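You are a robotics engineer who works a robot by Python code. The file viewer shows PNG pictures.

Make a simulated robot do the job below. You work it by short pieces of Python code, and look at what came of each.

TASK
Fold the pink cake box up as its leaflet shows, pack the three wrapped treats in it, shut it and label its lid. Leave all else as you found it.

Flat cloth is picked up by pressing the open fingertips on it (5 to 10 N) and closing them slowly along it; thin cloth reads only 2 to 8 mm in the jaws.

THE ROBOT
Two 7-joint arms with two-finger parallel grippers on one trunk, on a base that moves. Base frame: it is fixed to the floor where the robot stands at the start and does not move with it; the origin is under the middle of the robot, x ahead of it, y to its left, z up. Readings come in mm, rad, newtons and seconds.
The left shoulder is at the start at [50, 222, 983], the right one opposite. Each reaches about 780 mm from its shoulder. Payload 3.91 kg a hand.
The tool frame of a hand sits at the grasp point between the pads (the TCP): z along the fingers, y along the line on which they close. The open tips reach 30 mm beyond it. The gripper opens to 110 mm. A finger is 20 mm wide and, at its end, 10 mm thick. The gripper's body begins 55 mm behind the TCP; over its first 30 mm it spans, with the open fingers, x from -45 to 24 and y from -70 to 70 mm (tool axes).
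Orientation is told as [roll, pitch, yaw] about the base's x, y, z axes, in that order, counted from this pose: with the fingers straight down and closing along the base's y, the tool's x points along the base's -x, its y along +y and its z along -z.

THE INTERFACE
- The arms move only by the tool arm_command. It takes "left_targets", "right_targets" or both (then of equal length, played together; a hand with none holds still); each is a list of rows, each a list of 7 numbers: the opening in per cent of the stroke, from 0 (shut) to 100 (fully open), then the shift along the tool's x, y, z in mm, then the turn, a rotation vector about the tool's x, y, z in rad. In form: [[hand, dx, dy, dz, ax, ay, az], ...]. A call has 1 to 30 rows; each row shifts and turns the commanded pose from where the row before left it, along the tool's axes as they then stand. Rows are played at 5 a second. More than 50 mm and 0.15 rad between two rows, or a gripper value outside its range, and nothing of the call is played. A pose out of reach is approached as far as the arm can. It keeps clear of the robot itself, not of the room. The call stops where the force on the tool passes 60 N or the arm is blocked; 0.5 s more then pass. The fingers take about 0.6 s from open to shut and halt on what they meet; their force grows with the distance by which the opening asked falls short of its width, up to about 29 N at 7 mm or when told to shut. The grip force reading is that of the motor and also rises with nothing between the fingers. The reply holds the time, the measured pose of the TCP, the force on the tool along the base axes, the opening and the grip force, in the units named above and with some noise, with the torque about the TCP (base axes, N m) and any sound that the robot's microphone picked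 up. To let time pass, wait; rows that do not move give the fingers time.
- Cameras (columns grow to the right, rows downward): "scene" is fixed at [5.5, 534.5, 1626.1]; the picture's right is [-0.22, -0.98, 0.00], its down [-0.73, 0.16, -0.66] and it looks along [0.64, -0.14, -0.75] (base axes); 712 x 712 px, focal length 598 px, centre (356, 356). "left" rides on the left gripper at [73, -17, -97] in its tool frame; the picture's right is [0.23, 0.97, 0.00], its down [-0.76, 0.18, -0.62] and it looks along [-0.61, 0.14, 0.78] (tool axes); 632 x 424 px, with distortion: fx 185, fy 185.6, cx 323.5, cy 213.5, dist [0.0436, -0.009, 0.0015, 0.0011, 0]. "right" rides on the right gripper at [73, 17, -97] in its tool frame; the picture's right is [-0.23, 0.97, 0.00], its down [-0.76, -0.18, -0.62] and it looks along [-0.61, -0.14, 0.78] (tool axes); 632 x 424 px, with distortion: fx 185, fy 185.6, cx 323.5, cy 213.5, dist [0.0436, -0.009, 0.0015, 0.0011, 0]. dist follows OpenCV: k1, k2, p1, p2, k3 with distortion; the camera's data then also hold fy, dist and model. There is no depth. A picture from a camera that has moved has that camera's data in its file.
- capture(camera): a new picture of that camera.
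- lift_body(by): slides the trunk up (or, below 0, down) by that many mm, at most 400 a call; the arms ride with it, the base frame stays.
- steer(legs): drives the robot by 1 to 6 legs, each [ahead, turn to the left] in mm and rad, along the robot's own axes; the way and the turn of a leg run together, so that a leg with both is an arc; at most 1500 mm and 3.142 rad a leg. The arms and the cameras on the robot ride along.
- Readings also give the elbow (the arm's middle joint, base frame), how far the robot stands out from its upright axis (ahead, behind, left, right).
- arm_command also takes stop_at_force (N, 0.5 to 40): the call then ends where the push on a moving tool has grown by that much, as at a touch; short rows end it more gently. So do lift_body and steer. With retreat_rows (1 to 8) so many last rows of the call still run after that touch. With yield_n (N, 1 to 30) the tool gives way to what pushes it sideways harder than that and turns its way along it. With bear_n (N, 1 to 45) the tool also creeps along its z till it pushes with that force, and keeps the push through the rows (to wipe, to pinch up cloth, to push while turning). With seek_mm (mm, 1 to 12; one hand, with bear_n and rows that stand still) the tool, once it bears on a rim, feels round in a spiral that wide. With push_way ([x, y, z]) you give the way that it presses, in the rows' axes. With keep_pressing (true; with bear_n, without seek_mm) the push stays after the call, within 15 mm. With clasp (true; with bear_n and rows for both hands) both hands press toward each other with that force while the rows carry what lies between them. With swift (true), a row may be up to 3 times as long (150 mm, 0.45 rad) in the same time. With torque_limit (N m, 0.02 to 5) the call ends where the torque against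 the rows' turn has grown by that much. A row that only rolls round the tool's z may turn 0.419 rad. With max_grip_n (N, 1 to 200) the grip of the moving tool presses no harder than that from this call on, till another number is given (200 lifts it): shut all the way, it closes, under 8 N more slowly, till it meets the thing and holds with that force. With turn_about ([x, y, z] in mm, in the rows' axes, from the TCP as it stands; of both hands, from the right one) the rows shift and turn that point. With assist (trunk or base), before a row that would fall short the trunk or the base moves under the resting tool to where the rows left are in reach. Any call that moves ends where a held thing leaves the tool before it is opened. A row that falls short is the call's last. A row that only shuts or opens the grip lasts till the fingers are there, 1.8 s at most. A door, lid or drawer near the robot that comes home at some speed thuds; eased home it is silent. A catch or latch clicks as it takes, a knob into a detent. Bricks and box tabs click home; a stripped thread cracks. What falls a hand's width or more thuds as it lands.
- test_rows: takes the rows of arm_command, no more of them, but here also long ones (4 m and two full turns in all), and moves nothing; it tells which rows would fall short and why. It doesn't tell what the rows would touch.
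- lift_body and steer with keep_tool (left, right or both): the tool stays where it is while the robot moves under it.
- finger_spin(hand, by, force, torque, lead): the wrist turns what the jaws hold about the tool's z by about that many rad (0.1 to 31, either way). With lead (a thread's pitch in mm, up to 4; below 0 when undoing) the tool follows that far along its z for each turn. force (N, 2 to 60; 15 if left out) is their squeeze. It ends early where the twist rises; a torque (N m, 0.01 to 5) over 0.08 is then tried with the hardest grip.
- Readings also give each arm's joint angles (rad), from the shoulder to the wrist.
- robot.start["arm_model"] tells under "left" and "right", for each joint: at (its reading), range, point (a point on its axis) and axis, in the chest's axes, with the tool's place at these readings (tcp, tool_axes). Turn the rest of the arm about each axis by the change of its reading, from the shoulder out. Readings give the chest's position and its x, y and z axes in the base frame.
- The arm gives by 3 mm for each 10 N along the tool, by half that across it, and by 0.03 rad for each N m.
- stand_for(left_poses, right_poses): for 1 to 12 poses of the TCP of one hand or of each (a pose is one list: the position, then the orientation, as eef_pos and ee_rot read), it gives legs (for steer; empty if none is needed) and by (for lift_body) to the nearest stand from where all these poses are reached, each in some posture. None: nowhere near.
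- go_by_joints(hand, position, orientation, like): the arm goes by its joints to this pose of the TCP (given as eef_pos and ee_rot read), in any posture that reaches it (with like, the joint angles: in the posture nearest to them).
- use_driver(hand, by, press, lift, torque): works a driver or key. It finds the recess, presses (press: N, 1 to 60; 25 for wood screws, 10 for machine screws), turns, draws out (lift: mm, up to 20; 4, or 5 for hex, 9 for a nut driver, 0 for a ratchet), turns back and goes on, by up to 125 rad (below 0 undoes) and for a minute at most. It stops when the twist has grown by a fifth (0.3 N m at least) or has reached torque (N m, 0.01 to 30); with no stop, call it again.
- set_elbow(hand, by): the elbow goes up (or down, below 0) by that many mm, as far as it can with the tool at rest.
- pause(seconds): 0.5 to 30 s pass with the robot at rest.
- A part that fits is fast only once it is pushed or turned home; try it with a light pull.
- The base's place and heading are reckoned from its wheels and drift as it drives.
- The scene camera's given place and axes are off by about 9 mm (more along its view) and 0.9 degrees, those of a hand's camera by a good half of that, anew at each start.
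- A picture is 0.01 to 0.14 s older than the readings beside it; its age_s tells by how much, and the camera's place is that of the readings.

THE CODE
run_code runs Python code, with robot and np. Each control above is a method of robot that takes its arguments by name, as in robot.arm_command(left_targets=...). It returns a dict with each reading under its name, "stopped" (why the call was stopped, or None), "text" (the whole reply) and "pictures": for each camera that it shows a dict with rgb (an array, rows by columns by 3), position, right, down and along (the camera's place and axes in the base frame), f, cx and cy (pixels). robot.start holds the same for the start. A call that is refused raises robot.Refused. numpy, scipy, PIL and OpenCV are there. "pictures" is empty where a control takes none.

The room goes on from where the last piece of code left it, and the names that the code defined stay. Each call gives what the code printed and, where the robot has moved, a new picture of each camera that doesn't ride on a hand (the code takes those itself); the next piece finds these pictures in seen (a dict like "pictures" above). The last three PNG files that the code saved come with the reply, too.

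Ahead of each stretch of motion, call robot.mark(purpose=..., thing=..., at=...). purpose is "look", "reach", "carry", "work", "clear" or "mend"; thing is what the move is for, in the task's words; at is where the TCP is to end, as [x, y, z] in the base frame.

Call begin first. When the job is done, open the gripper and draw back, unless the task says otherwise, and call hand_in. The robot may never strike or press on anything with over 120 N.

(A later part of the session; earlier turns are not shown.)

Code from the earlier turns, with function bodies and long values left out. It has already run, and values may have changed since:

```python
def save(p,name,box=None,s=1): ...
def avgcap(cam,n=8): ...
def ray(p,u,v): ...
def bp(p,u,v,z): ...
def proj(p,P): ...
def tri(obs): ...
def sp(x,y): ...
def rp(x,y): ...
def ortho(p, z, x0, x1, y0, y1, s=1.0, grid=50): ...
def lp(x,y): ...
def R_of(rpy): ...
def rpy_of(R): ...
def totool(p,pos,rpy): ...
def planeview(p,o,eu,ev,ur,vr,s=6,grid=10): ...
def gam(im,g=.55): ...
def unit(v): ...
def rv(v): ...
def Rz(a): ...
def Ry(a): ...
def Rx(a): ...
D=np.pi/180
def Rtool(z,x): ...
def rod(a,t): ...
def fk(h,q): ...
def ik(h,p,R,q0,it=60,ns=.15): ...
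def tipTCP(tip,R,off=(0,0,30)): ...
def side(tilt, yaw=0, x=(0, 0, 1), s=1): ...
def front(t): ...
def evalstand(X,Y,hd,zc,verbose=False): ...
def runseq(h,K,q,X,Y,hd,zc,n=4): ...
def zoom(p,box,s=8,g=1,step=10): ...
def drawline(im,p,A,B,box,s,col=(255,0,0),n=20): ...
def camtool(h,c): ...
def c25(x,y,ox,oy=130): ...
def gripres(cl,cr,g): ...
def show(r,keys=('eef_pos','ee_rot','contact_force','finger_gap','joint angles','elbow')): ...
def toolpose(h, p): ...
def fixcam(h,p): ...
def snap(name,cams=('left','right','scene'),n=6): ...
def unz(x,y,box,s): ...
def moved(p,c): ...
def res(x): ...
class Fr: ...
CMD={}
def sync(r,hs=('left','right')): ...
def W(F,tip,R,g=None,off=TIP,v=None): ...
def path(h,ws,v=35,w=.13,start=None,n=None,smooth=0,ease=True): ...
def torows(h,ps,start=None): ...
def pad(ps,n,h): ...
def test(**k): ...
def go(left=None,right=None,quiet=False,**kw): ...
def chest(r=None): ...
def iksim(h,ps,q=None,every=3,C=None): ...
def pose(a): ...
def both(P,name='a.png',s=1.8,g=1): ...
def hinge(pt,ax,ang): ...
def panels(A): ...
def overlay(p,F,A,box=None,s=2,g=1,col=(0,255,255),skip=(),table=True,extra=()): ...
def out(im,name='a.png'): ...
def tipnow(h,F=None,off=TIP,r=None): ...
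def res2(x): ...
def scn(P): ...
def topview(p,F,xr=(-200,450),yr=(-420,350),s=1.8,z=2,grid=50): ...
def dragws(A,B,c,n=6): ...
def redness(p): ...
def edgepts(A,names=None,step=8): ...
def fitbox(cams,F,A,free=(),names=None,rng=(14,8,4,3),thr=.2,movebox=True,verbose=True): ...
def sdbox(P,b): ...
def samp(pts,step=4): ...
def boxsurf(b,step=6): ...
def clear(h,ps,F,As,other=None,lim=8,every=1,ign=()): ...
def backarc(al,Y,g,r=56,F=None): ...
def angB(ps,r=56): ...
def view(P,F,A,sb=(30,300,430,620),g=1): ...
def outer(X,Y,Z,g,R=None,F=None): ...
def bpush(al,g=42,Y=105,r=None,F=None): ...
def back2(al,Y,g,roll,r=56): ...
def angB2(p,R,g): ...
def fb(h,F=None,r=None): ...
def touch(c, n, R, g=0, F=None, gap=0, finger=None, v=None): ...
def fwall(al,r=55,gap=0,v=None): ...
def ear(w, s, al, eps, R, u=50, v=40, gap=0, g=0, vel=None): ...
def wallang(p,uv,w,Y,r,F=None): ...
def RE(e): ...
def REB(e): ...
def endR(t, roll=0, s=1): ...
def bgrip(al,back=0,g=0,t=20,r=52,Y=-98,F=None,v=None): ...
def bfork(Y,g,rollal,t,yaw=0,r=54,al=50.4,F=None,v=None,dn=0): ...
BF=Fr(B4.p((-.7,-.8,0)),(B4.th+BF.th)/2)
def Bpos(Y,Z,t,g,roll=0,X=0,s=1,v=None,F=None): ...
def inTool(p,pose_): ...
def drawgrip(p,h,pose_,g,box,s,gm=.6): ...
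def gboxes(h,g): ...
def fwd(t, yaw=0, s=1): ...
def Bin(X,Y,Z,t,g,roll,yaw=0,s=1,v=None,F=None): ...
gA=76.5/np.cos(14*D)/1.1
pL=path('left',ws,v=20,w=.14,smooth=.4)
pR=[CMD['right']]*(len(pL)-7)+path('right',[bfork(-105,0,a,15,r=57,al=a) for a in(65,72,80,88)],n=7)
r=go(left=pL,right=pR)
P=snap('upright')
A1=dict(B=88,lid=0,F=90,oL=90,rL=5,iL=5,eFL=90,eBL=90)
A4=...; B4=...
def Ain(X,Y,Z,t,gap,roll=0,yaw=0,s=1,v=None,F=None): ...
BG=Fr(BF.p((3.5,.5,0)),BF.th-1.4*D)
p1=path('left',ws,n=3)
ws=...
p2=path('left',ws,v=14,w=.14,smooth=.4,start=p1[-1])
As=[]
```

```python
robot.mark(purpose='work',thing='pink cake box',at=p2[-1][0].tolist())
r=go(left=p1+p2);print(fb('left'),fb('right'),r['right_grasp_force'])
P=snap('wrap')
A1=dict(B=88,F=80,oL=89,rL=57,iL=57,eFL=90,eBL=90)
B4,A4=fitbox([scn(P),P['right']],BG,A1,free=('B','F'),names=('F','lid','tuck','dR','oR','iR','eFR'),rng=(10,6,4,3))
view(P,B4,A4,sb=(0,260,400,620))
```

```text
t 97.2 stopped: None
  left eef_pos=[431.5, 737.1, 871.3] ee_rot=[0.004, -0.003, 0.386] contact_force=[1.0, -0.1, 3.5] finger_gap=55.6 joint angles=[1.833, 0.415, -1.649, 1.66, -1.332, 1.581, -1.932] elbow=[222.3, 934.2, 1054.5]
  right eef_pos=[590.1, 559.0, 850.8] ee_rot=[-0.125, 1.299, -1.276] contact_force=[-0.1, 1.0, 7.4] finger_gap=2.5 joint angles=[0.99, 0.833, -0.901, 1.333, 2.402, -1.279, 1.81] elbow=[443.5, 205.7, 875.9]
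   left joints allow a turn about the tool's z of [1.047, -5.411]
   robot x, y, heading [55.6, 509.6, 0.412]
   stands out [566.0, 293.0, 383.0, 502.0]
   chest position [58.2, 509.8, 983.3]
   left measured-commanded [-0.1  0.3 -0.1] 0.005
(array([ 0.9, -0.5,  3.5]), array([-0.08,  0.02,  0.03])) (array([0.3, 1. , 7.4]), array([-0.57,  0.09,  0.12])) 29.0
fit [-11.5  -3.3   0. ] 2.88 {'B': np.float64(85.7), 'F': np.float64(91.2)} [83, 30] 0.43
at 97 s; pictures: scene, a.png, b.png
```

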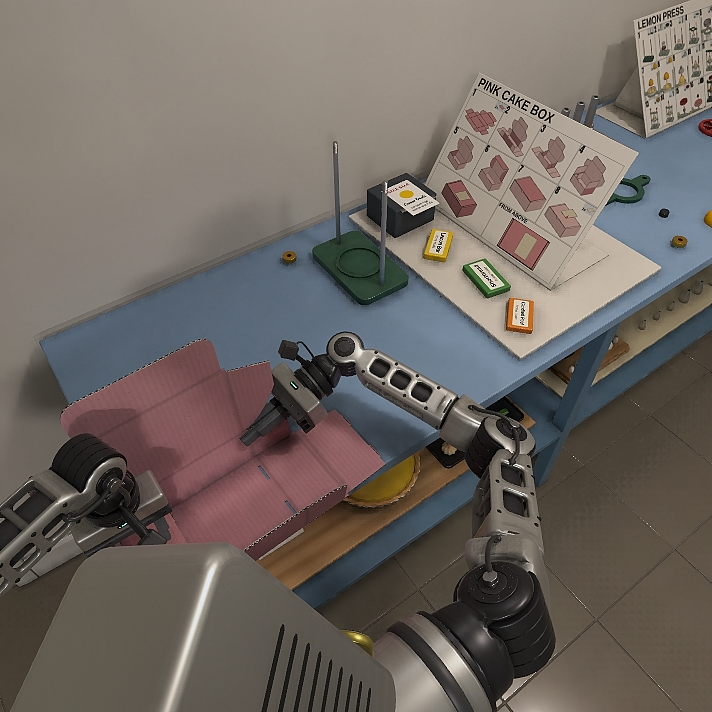

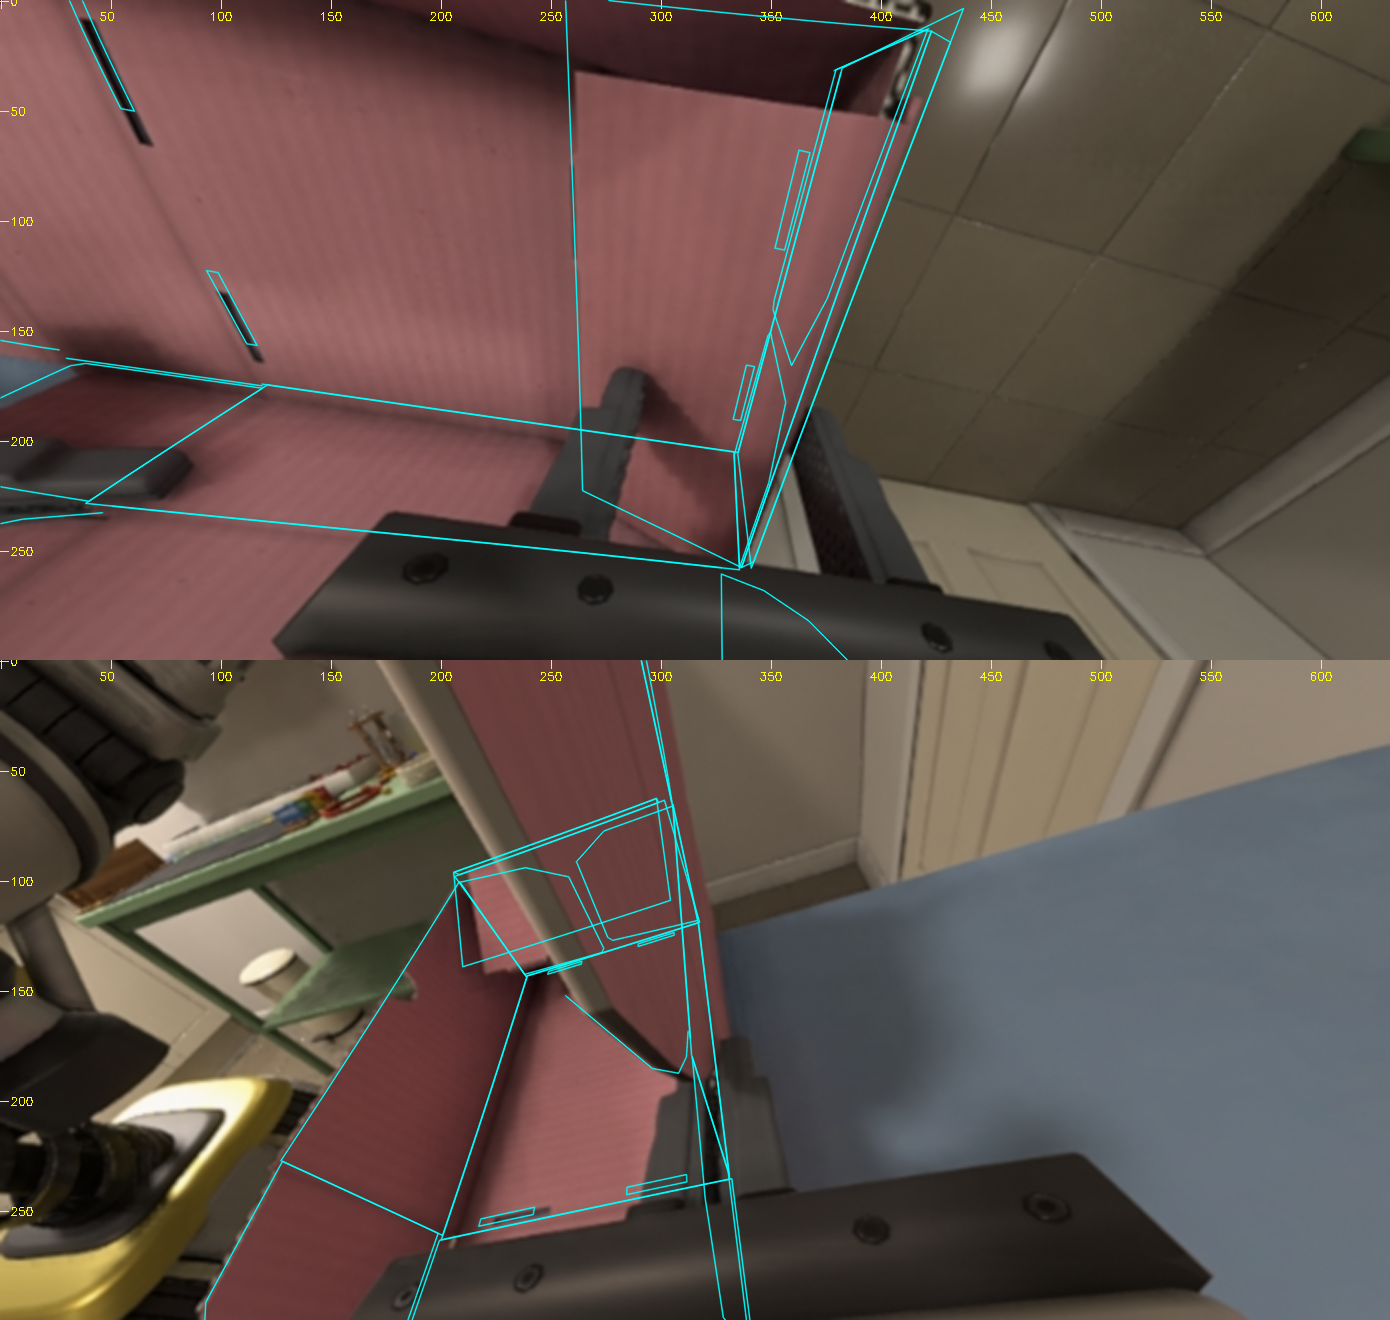

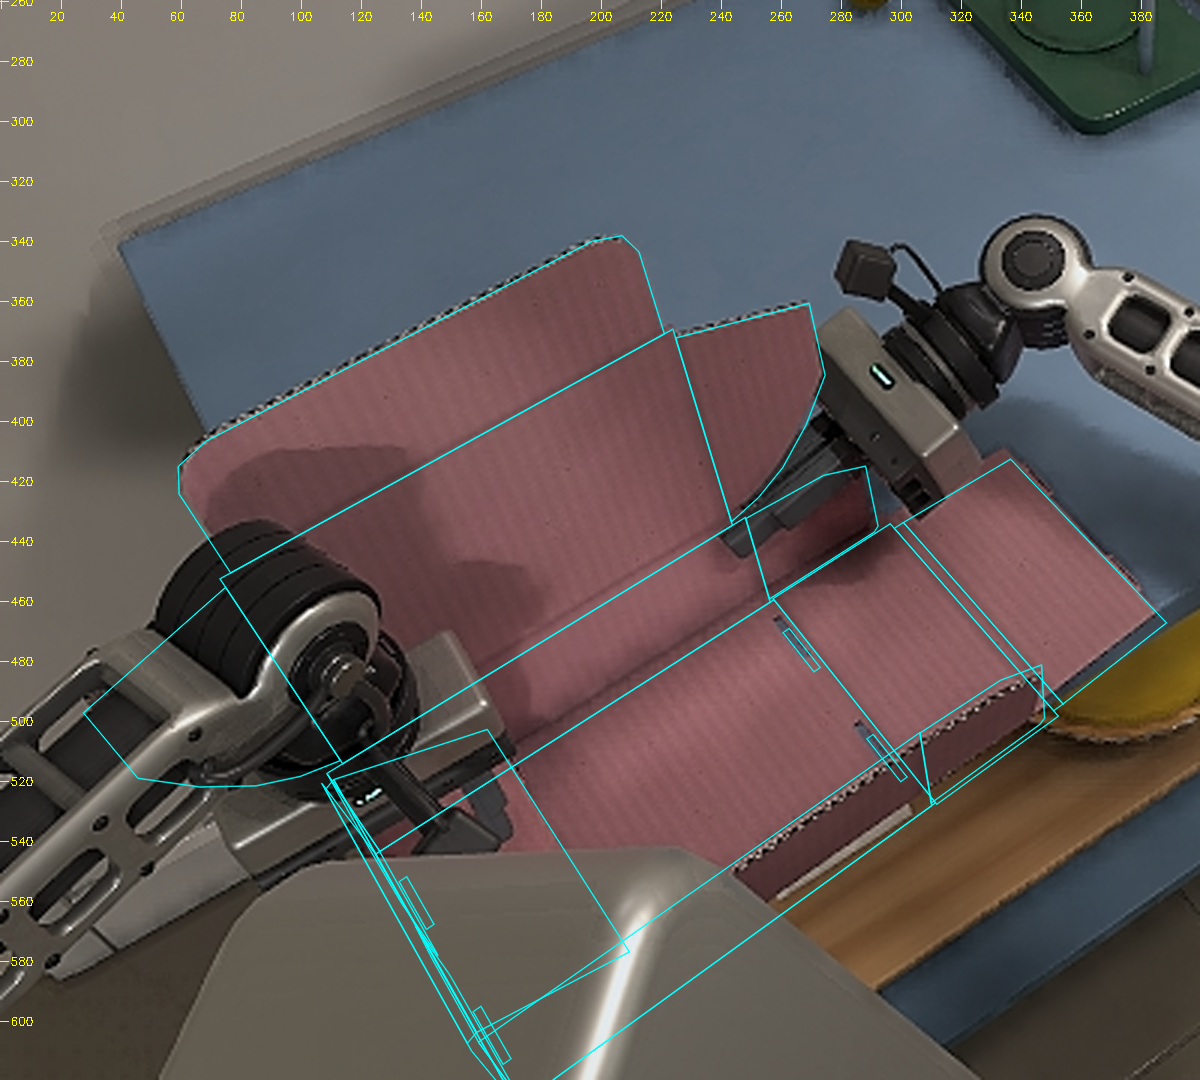

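```python
import inspect
P=snap('c0')
both(P) if False else None
print(CMD)
```

```text
{'left': (array([431.63591649, 736.75083218, 871.4       ]), array([[-0.92702769, -0.37499288,  0.        ],
       [-0.37499288,  0.92702769, -0.        ],
       [-0.        , -0.        , -1.        ]]), 49.99999999999999), 'right': (array([589.67249682, 559.46542324, 847.12511853]), array([[-0.07195617,  0.9170301 , -0.392273  ],
       [ 0.2508904 ,  0.39728809,  0.88273223],
       [ 0.96533741, -0.0348995 , -0.25866138]]), 0.0)}
at 97 s; pictures: none, as the robot has not moved
```

```python
both(P,'a.png',2,1)
out(zoom(scn(P),(30,250,480,650),2.5),'b.png')
```

```text
at 97 s; pictures: a.png, b.png
```

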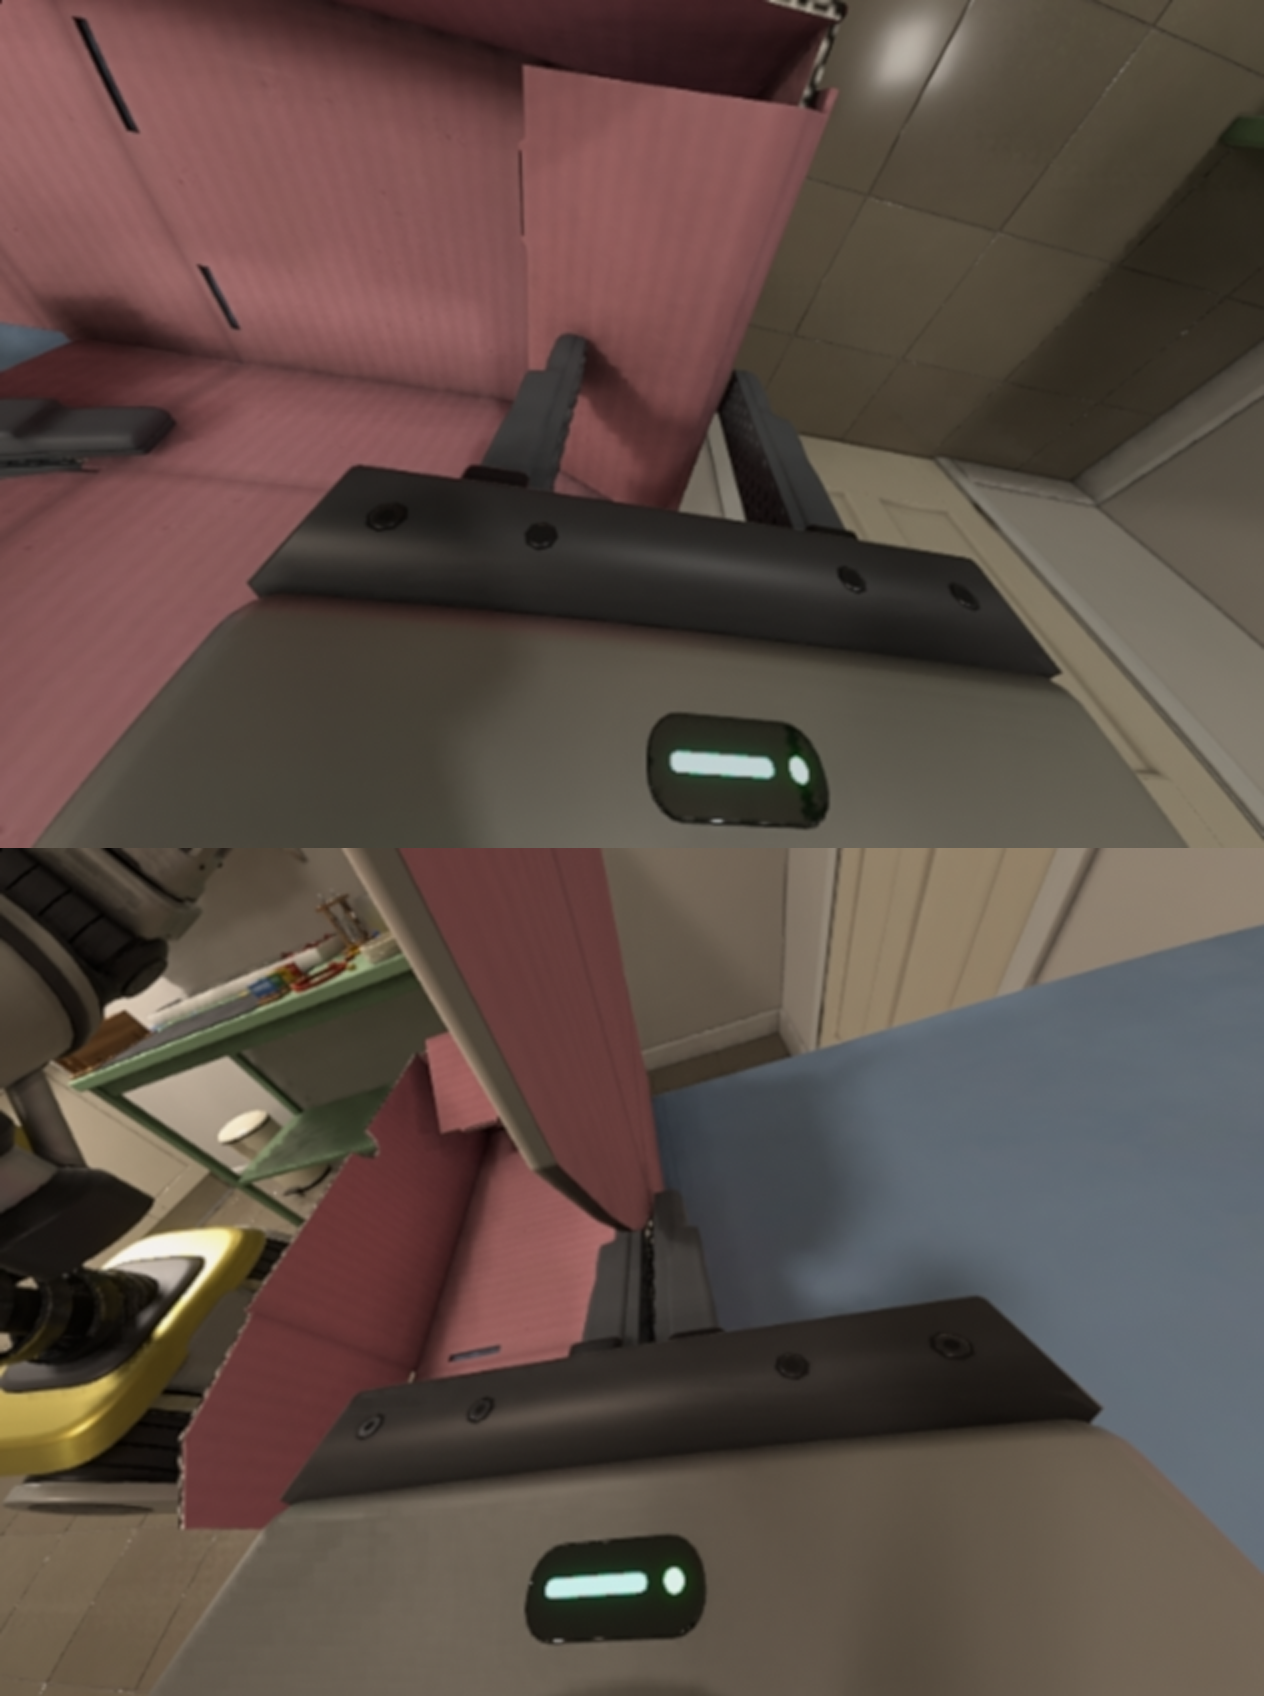

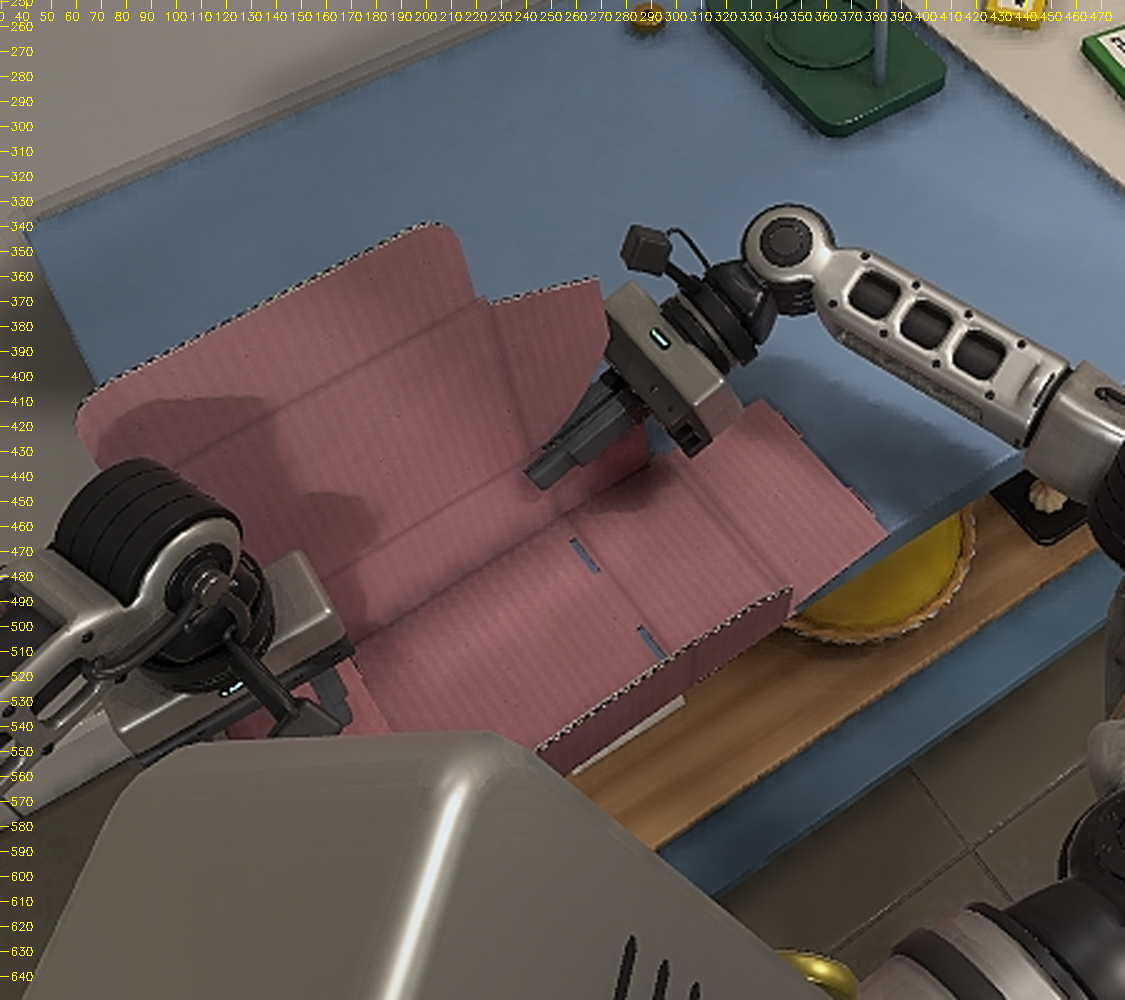

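```python
out(zoom(P['left'],(340,0,460,100),10,.8),'a.png')
A=dict(F=80,B=87,eFL=90,eBL=90,oL=90,rL=90,iL=22)
out(overlay(P['left'],BG,A,(0,0,632,300),2.4,1,table=False),'b.png')
print(fb('left'),fb('right'))
```

```text
(array([ 0.9, -0.5,  3.5]), array([-0.08,  0.02,  0.03])) (array([0.3, 1. , 7.4]), array([-0.57,  0.09,  0.12]))
at 97 s; pictures: a.png, b.png
```

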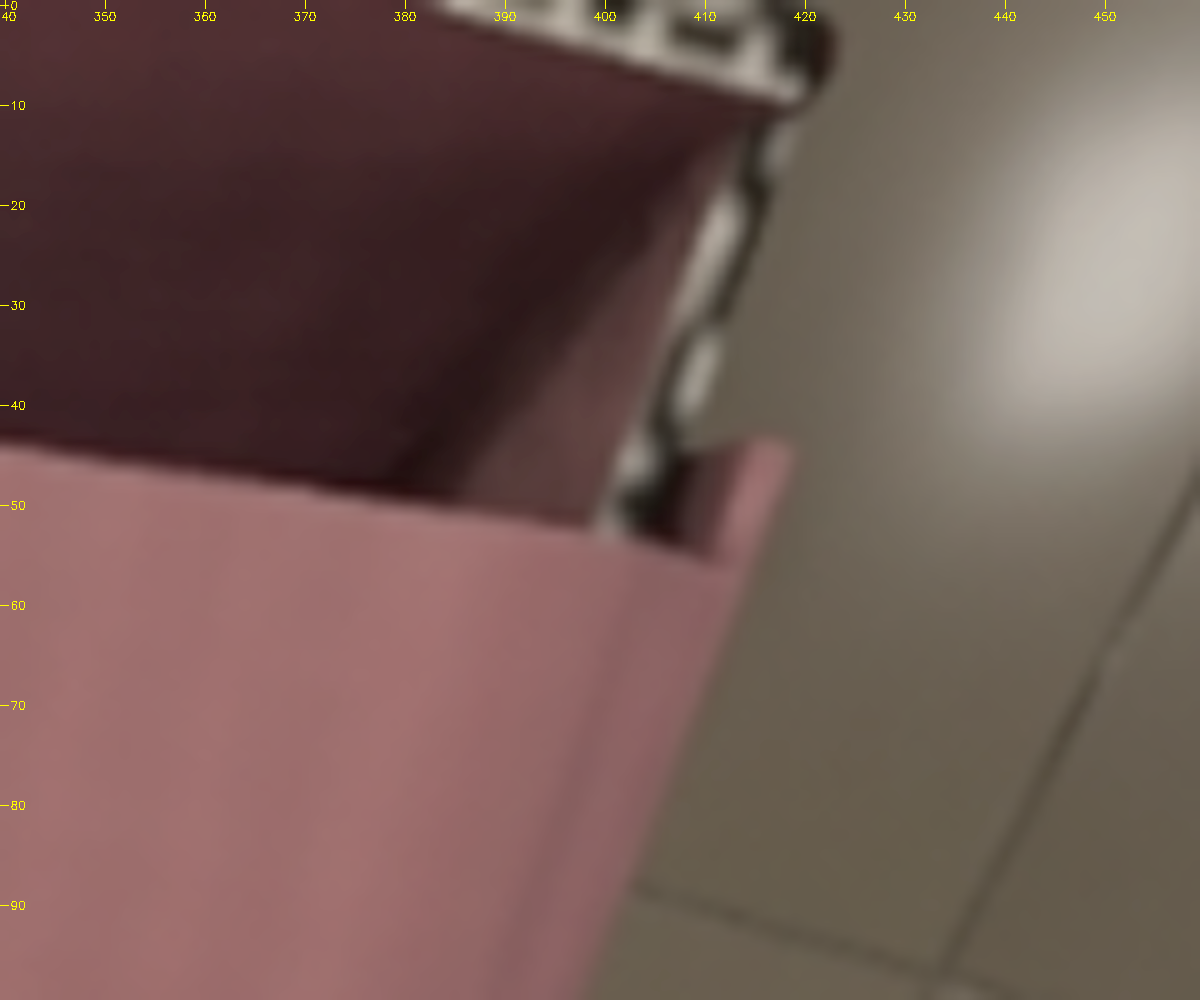

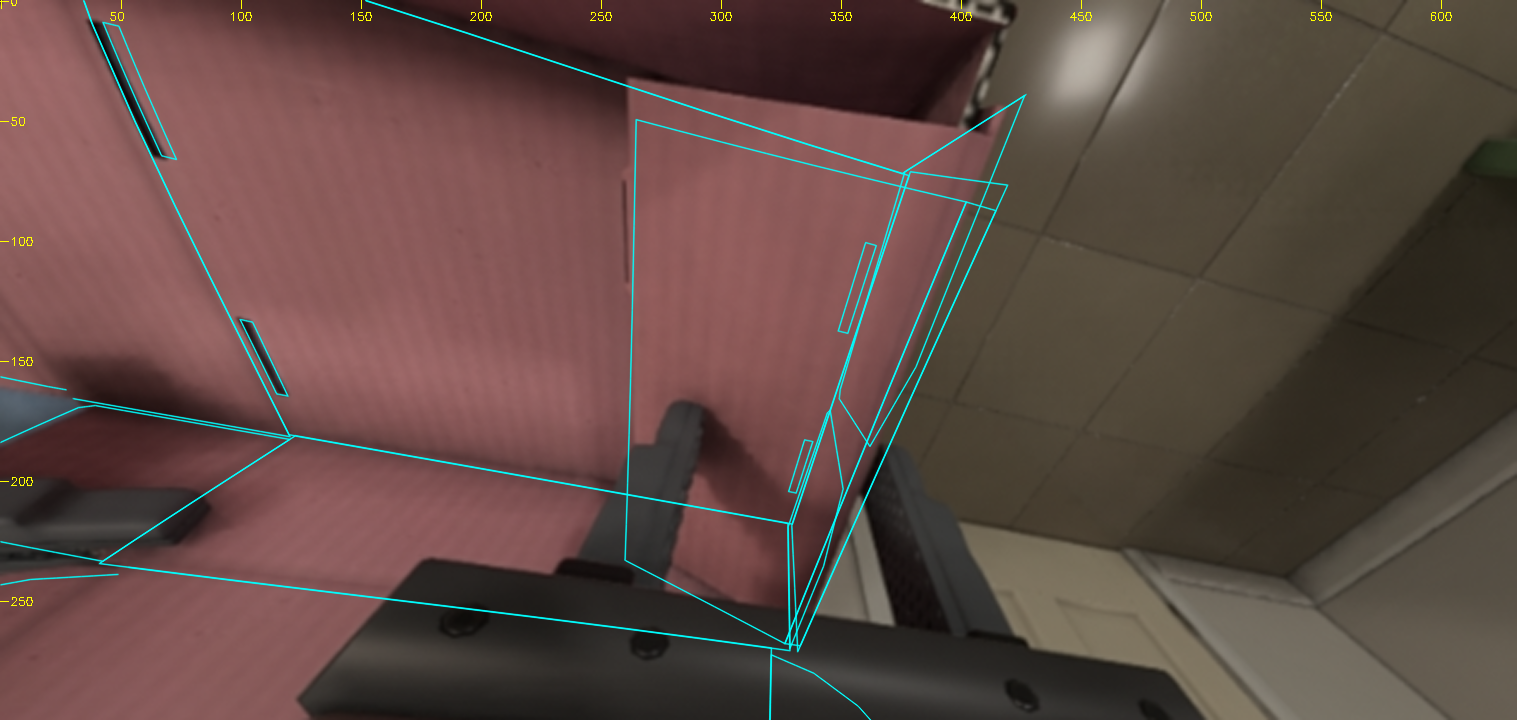

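```python
ws=[Ain(-3,118.3,44,90,42),Ain(-3,118.0,32,90,25),Ain(-3,117.8,30,90,15)]
ps=path('left',ws,v=8)
print(len(ps));
robot.mark(purpose='work',thing='left inner wall of the cake box',at=list(map(float,ps[-1][0])))
r=go(left=ps)
print(r['text'])
P=snap('c1');both(P,'a.png',2,1);out(zoom(scn(P),(30,300,430,620),3),'b.png');print(fb('left'),fb('right'))
```

```text
6
t 98.9 stopped: None
  left eef_pos=[426.0, 750.4, 851.4] ee_rot=[-0.017, -0.011, 0.392] contact_force=[1.1, -8.5, 18.8] finger_gap=18.9 joint angles=[1.792, 0.48, -1.667, 1.717, -1.377, 1.531, -1.936] elbow=[213.2, 949.5, 1040.4]
  right eef_pos=[589.4, 559.7, 849.4] ee_rot=[-0.119, 1.301, -1.271] contact_force=[0.4, 0.8, 8.5] finger_gap=2.5 joint angles=[0.988, 0.831, -0.901, 1.335, 2.402, -1.274, 1.808] elbow=[443.5, 205.7, 875.9]
   left joints allow a turn about the tool's z of [1.047, -5.236]
   robot x, y, heading [55.7, 509.6, 0.412]
   stands out [565.0, 293.0, 401.0, 502.0]
   chest position [56.3, 508.9, 984.7]
   left measured-commanded [ 2.5 -3.9 10. ] 0.022
t: 98.9
left_eef_pos: [426.0, 750.4, 851.4]
left_ee_rot: [-0.017, -0.011, 0.392]
left_contact_force: [1.1, -8.5, 18.8]
left_ft_torque: [-0.48, -0.08, 0.25]
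left_finger_gap: 18.9
left_grasp_force: 16.5
left_joint angles: [1.792, 0.48, -1.667, 1.717, -1.377, 1.531, -1.936]
left_elbow: [213.2, 949.5, 1040.4]
right_eef_pos: [589.4, 559.7, 849.4]
right_ee_rot: [-0.119, 1.301, -1.271]
right_contact_force: [0.4, 0.8, 8.5]
right_ft_torque: [-0.39, -0.13, 0.05]
right_finger_gap: 2.5
right_grasp_force: 28.7
right_joint angles: [0.988, 0.831, -0.901, 1.335, 2.402, -1.274, 1.808]
right_elbow: [443.5, 205.7, 875.9]
left joints allow a turn about the tool's z of: [1.047, -5.236]
trunk travel left (down, up): [-226.0, 256.0]
robot x, y, heading: [55.7, 509.6, 0.412]
stands out: [565.0, 293.0, 401.0, 502.0]
chest position: [56.3, 508.9, 984.7]
chest axes: [[0.9161, 0.401, 0.0021], [-0.401, 0.9161, 0.0006], [-0.0017, -0.0013, 1.0]]
(array([-2.4, -8.2, 18.8]), array([-0.47,  0.12,  0.25])) (array([0.7, 0.6, 8.5]), array([-0.41,  0.04,  0.05]))
at 100 s; pictures: scene, a.png, b.png
```

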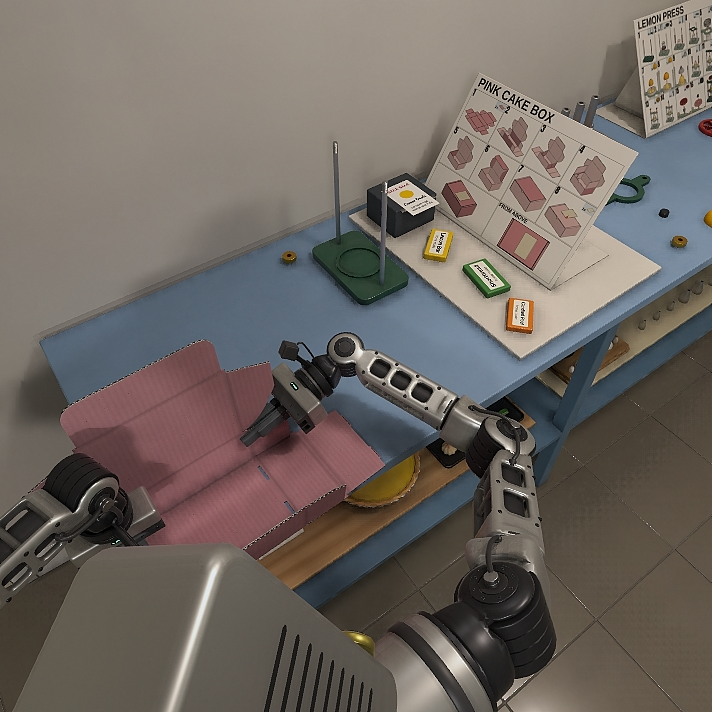

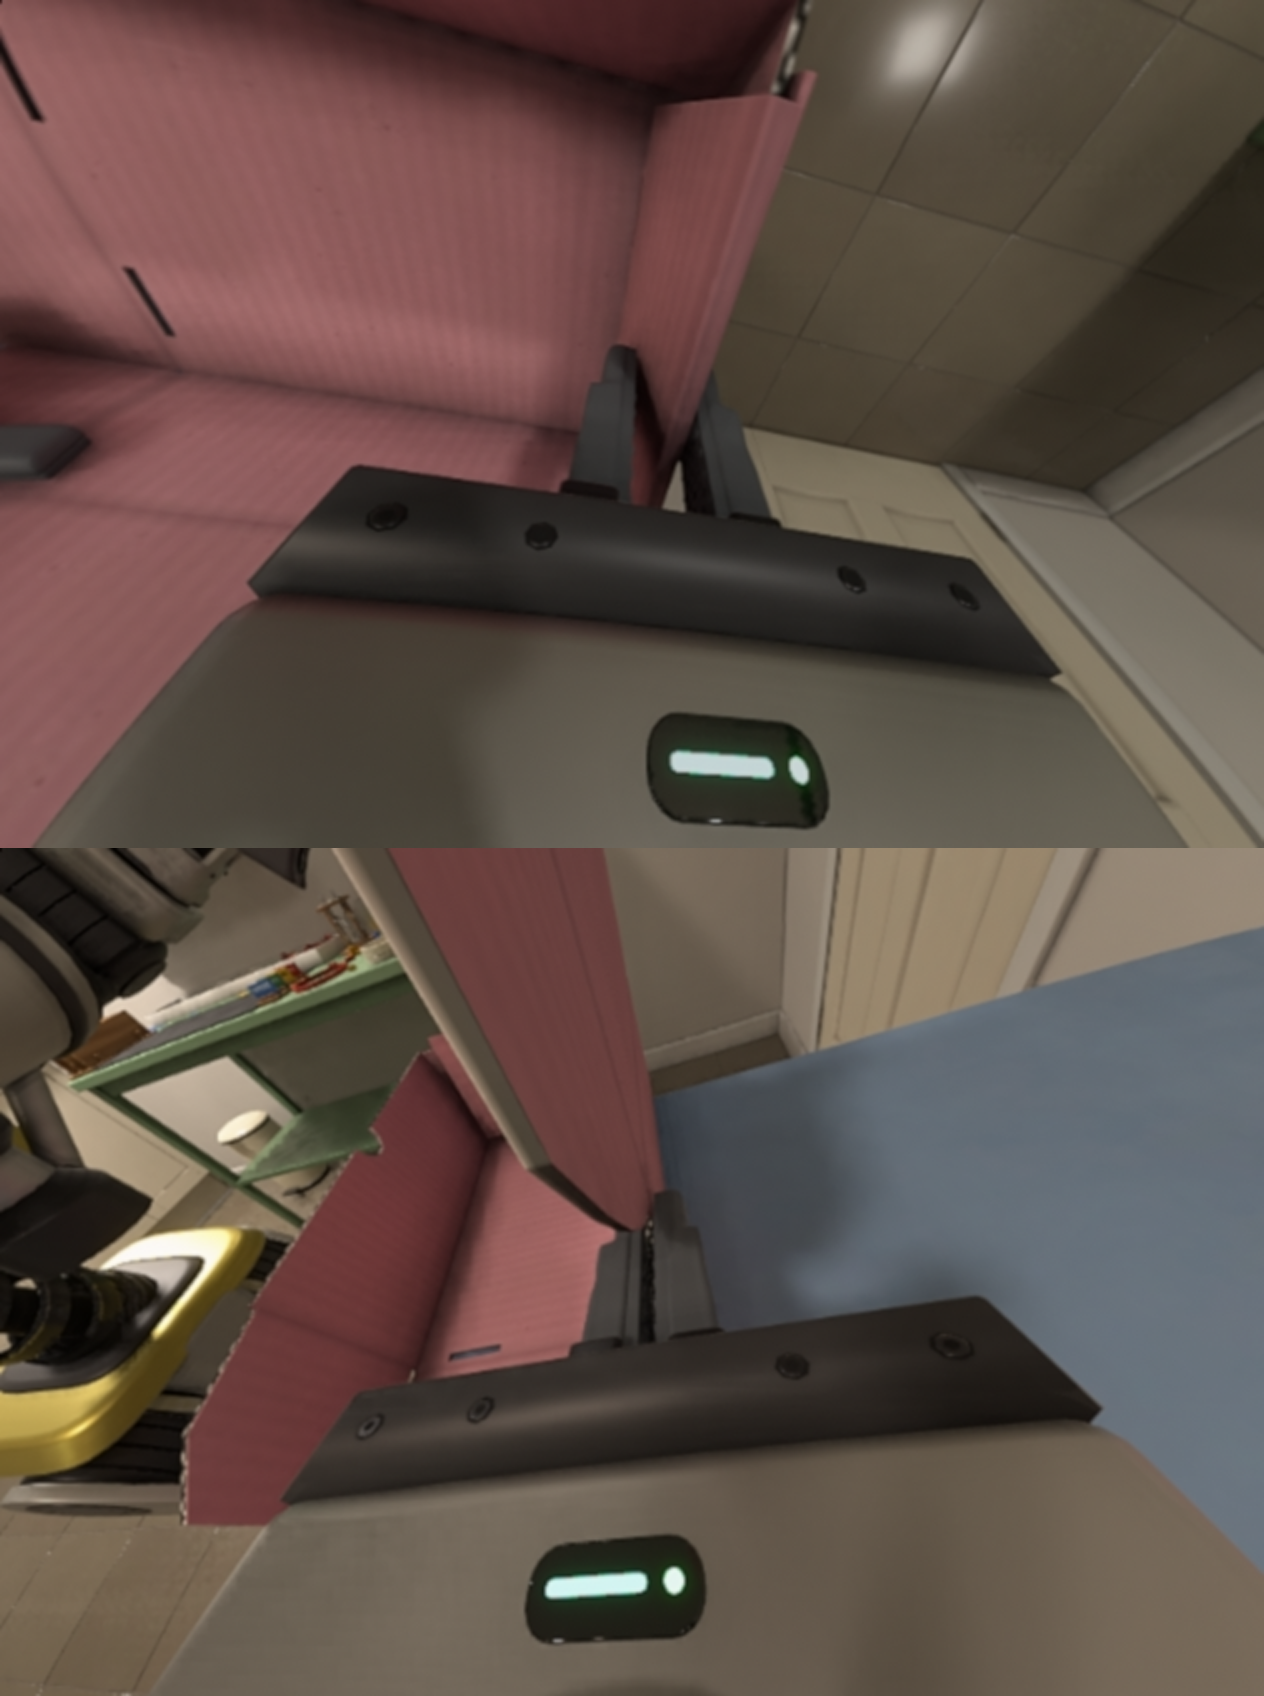

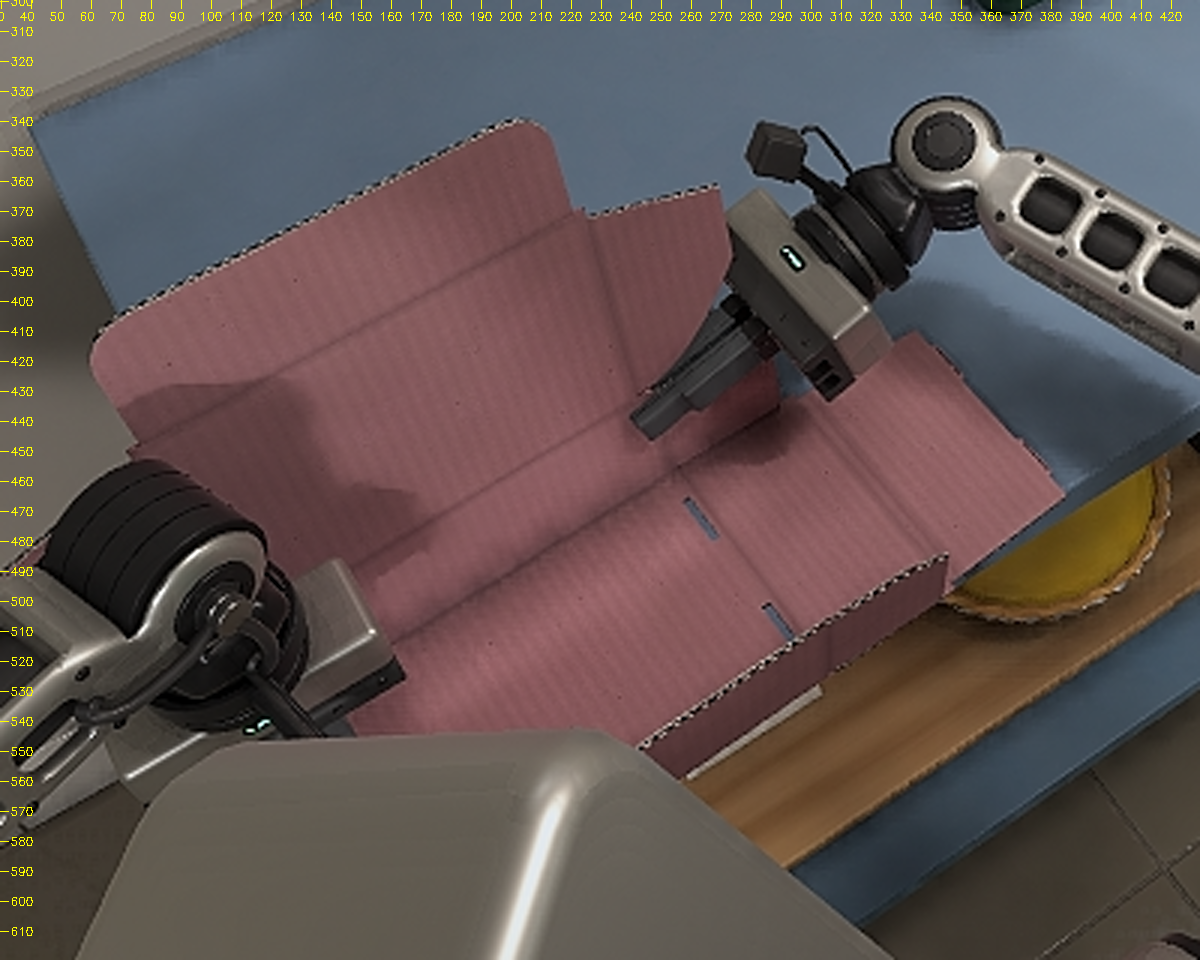

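```python
def Cen(X,Y,Z,g,s=1,F=None,t=90,roll=0,yaw=0,v=None): return W(F or BG,(X,s*Y,Z),Rz(s*yaw*D)@endR(t,roll,s),g,(0,0,30),v)
ps=path('left',[Cen(-3,111,38,10),Cen(-3,112.5,39,0)],v=6,ease=False)
ps=ps+[ps[-1]]*2
robot.mark(purpose='work',thing='left inner wall of the cake box',at=list(map(float,ps[-1][0])))
r=go(left=ps)
print(r['text'][:100], [l for l in r['text'].split('\n') if 'ound' in l or 'click' in l])
P=snap('c2');both(P,'a.png',2,1);print(fb('left'),fb('right'))
```

```text
t 100.6 stopped: None
  left eef_pos=[423.7, 757.6, 849.6] ee_rot=[0.011, -0.002, 0.396] contact_force=[5.3, -2.7, -1.1] finger_gap=8.6 joint angles=[1.798, 0.48, -1.674, 1.714, -1.377, 1.553, -1.937] elbow=[213.6, 951.4, 1043.5]
  right eef_pos=[589.3, 561.8, 850.3] ee_rot=[-0.14, 1.314, -1.288] contact_force=[-4.4, 3.3, 6.4] finger_gap=2.5 joint angles=[0.979, 0.829, -0.895, 1.337, 2.414, -1.274, 1.801] elbow=[443.2, 211.8, 875.2]
   left joints allow a turn about the tool's z of [1.047, -5.411]
   robot x, y, heading [55.6, 509.7, 0.413]
   stands out [565.0, 293.0, 402.0, 501.0]
   chest position [57.3, 510.7, 983.6]
   left measured-commanded [ 1.1  1.3 -0.8] 0.016
t: 100.6
left_eef_pos: [423.7, 757.6, 849.6]
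left_ee_rot: [0.011, -0.002, 0.396]
left_contact_force: []
(array([ 3.8, -4.6, -1.1]), array([ 0.11, -0.03,  0.39])) (array([-2.7,  4.8,  6.4]), array([0.07, 0.07, 0.09]))
at 101 s; pictures: scene, a.png
```

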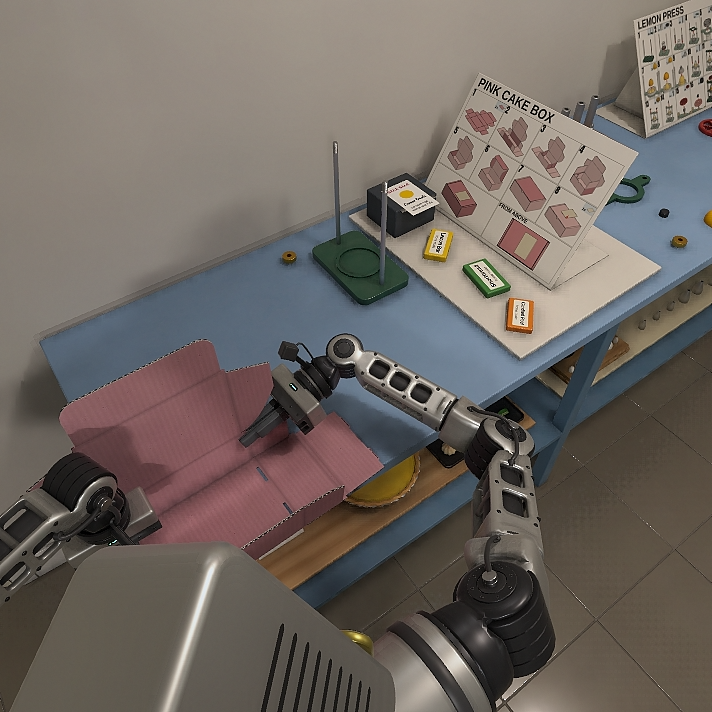

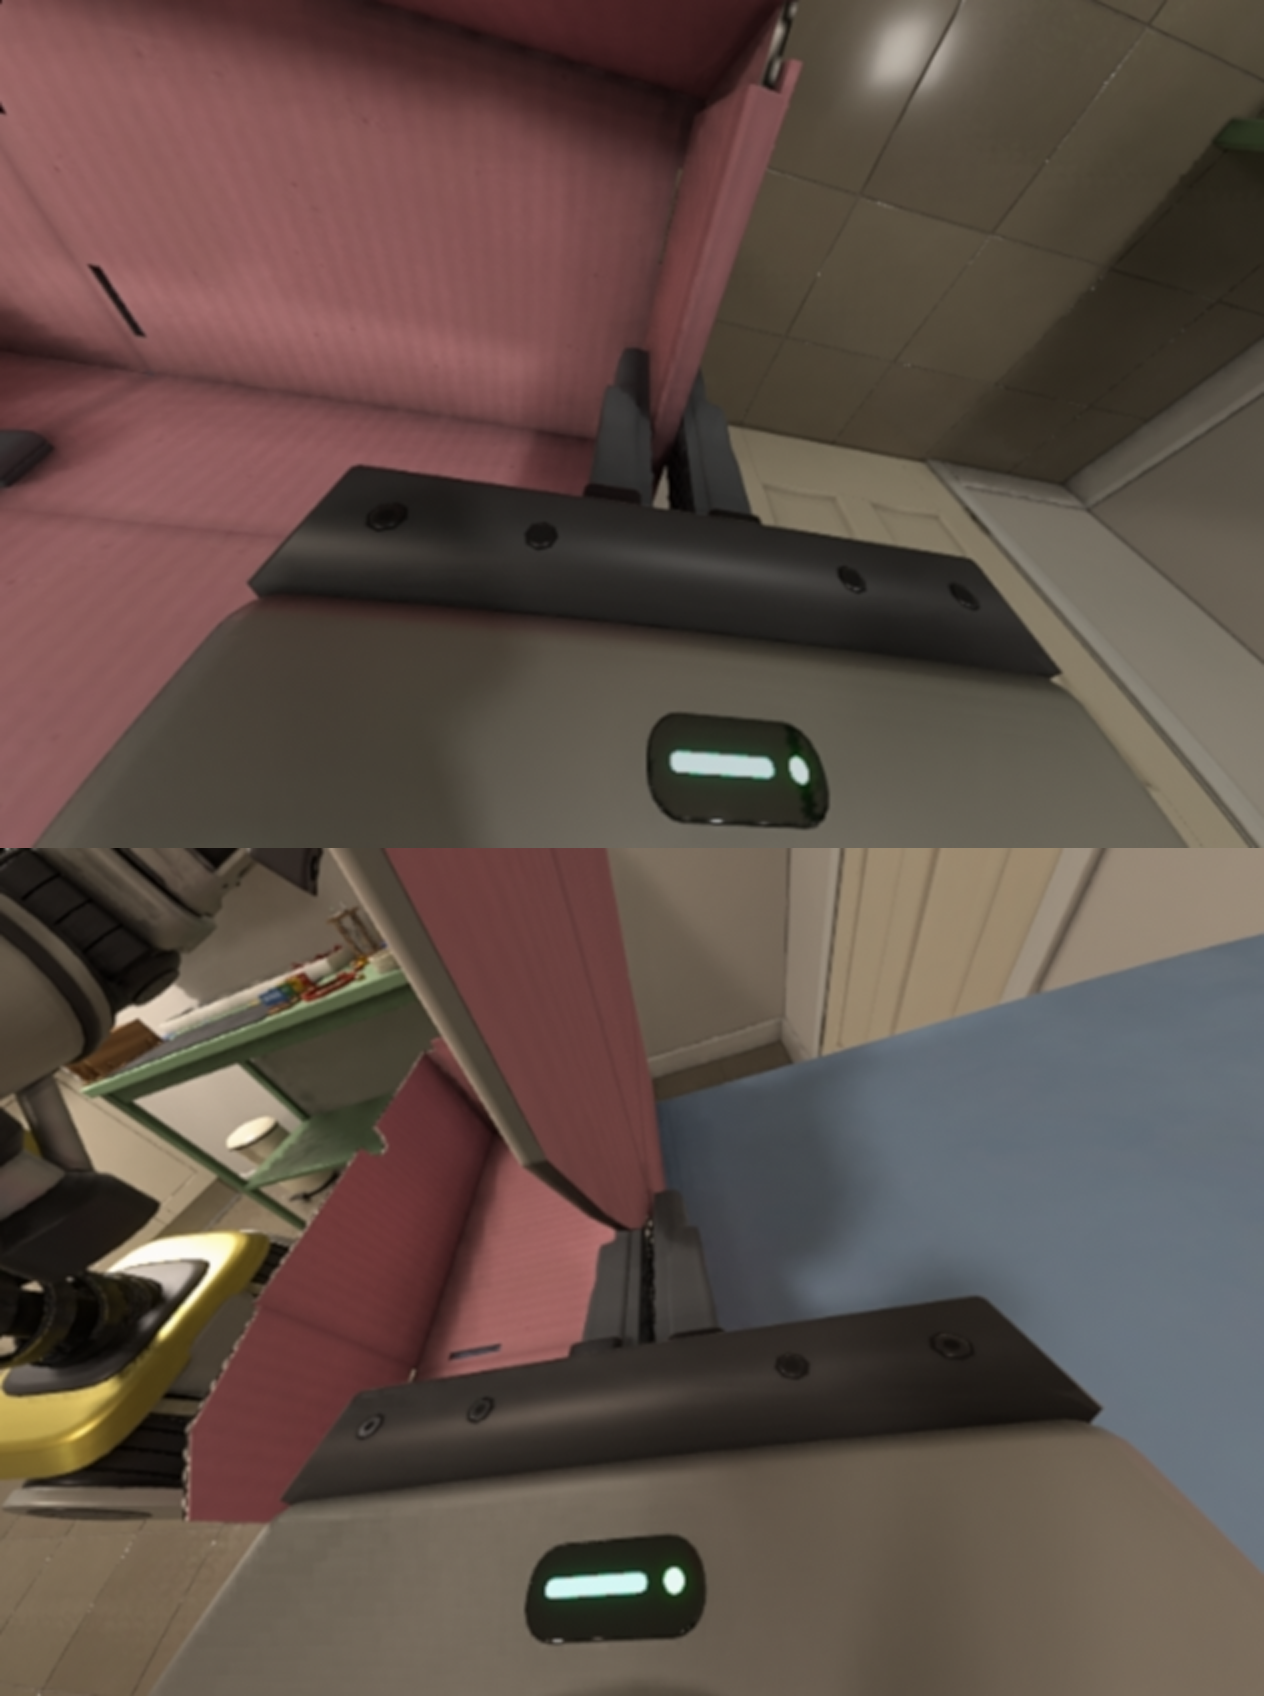

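```python
print(r['text']);print(r.keys())
out(zoom(P['left'],(300,10,420,200),7,.7),'a.png')
```

```text
t: 100.6
left_eef_pos: [423.7, 757.6, 849.6]
left_ee_rot: [0.011, -0.002, 0.396]
left_contact_force: [5.3, -2.7, -1.1]
left_mean force: [4.26, -3.05, -1.04]
left_ft_torque: [0.11, 0.02, 0.39]
left_finger_gap: 8.6
left_grasp_force: 28.3
left_joint angles: [1.798, 0.48, -1.674, 1.714, -1.377, 1.553, -1.937]
left_elbow: [213.6, 951.4, 1043.5]
right_eef_pos: [589.3, 561.8, 850.3]
right_ee_rot: [-0.14, 1.314, -1.288]
right_contact_force: [-4.4, 3.3, 6.4]
right_mean force: [-3.3, 2.37, 6.26]
right_ft_torque: [0.04, 0.09, 0.09]
right_finger_gap: 2.5
right_grasp_force: 28.6
right_joint angles: [0.979, 0.829, -0.895, 1.337, 2.414, -1.274, 1.801]
right_elbow: [443.2, 211.8, 875.2]
left joints allow a turn about the tool's z of: [1.047, -5.411]
trunk travel left (down, up): [-226.0, 256.0]
robot x, y, heading: [55.6, 509.7, 0.413]
stands out: [565.0, 293.0, 402.0, 501.0]
chest position: [57.3, 510.7, 983.6]
chest axes: [[0.916, 0.4012, 0.0004], [-0.4012, 0.916, -0.0002], [-0.0004, 0.0, 1.0]]
dict_keys(['stopped', 'text', 't', 'left_eef_pos', 'left_ee_rot', 'left_contact_force', 'left_mean force', 'left_ft_torque', 'left_finger_gap', 'left_grasp_force', 'left_joint angles', 'left_elbow', 'right_eef_pos', 'right_ee_rot', 'right_contact_force', 'right_mean force', 'right_ft_torque', 'right_finger_gap', 'right_grasp_force', 'right_joint angles', 'right_elbow', "left joints allow a turn about the tool's z of", 'trunk travel left (down, up)', 'robot x, y, heading', 'stands out', 'chest position', 'chest axes', 'pictures'])
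at 101 s; pictures: a.png
```

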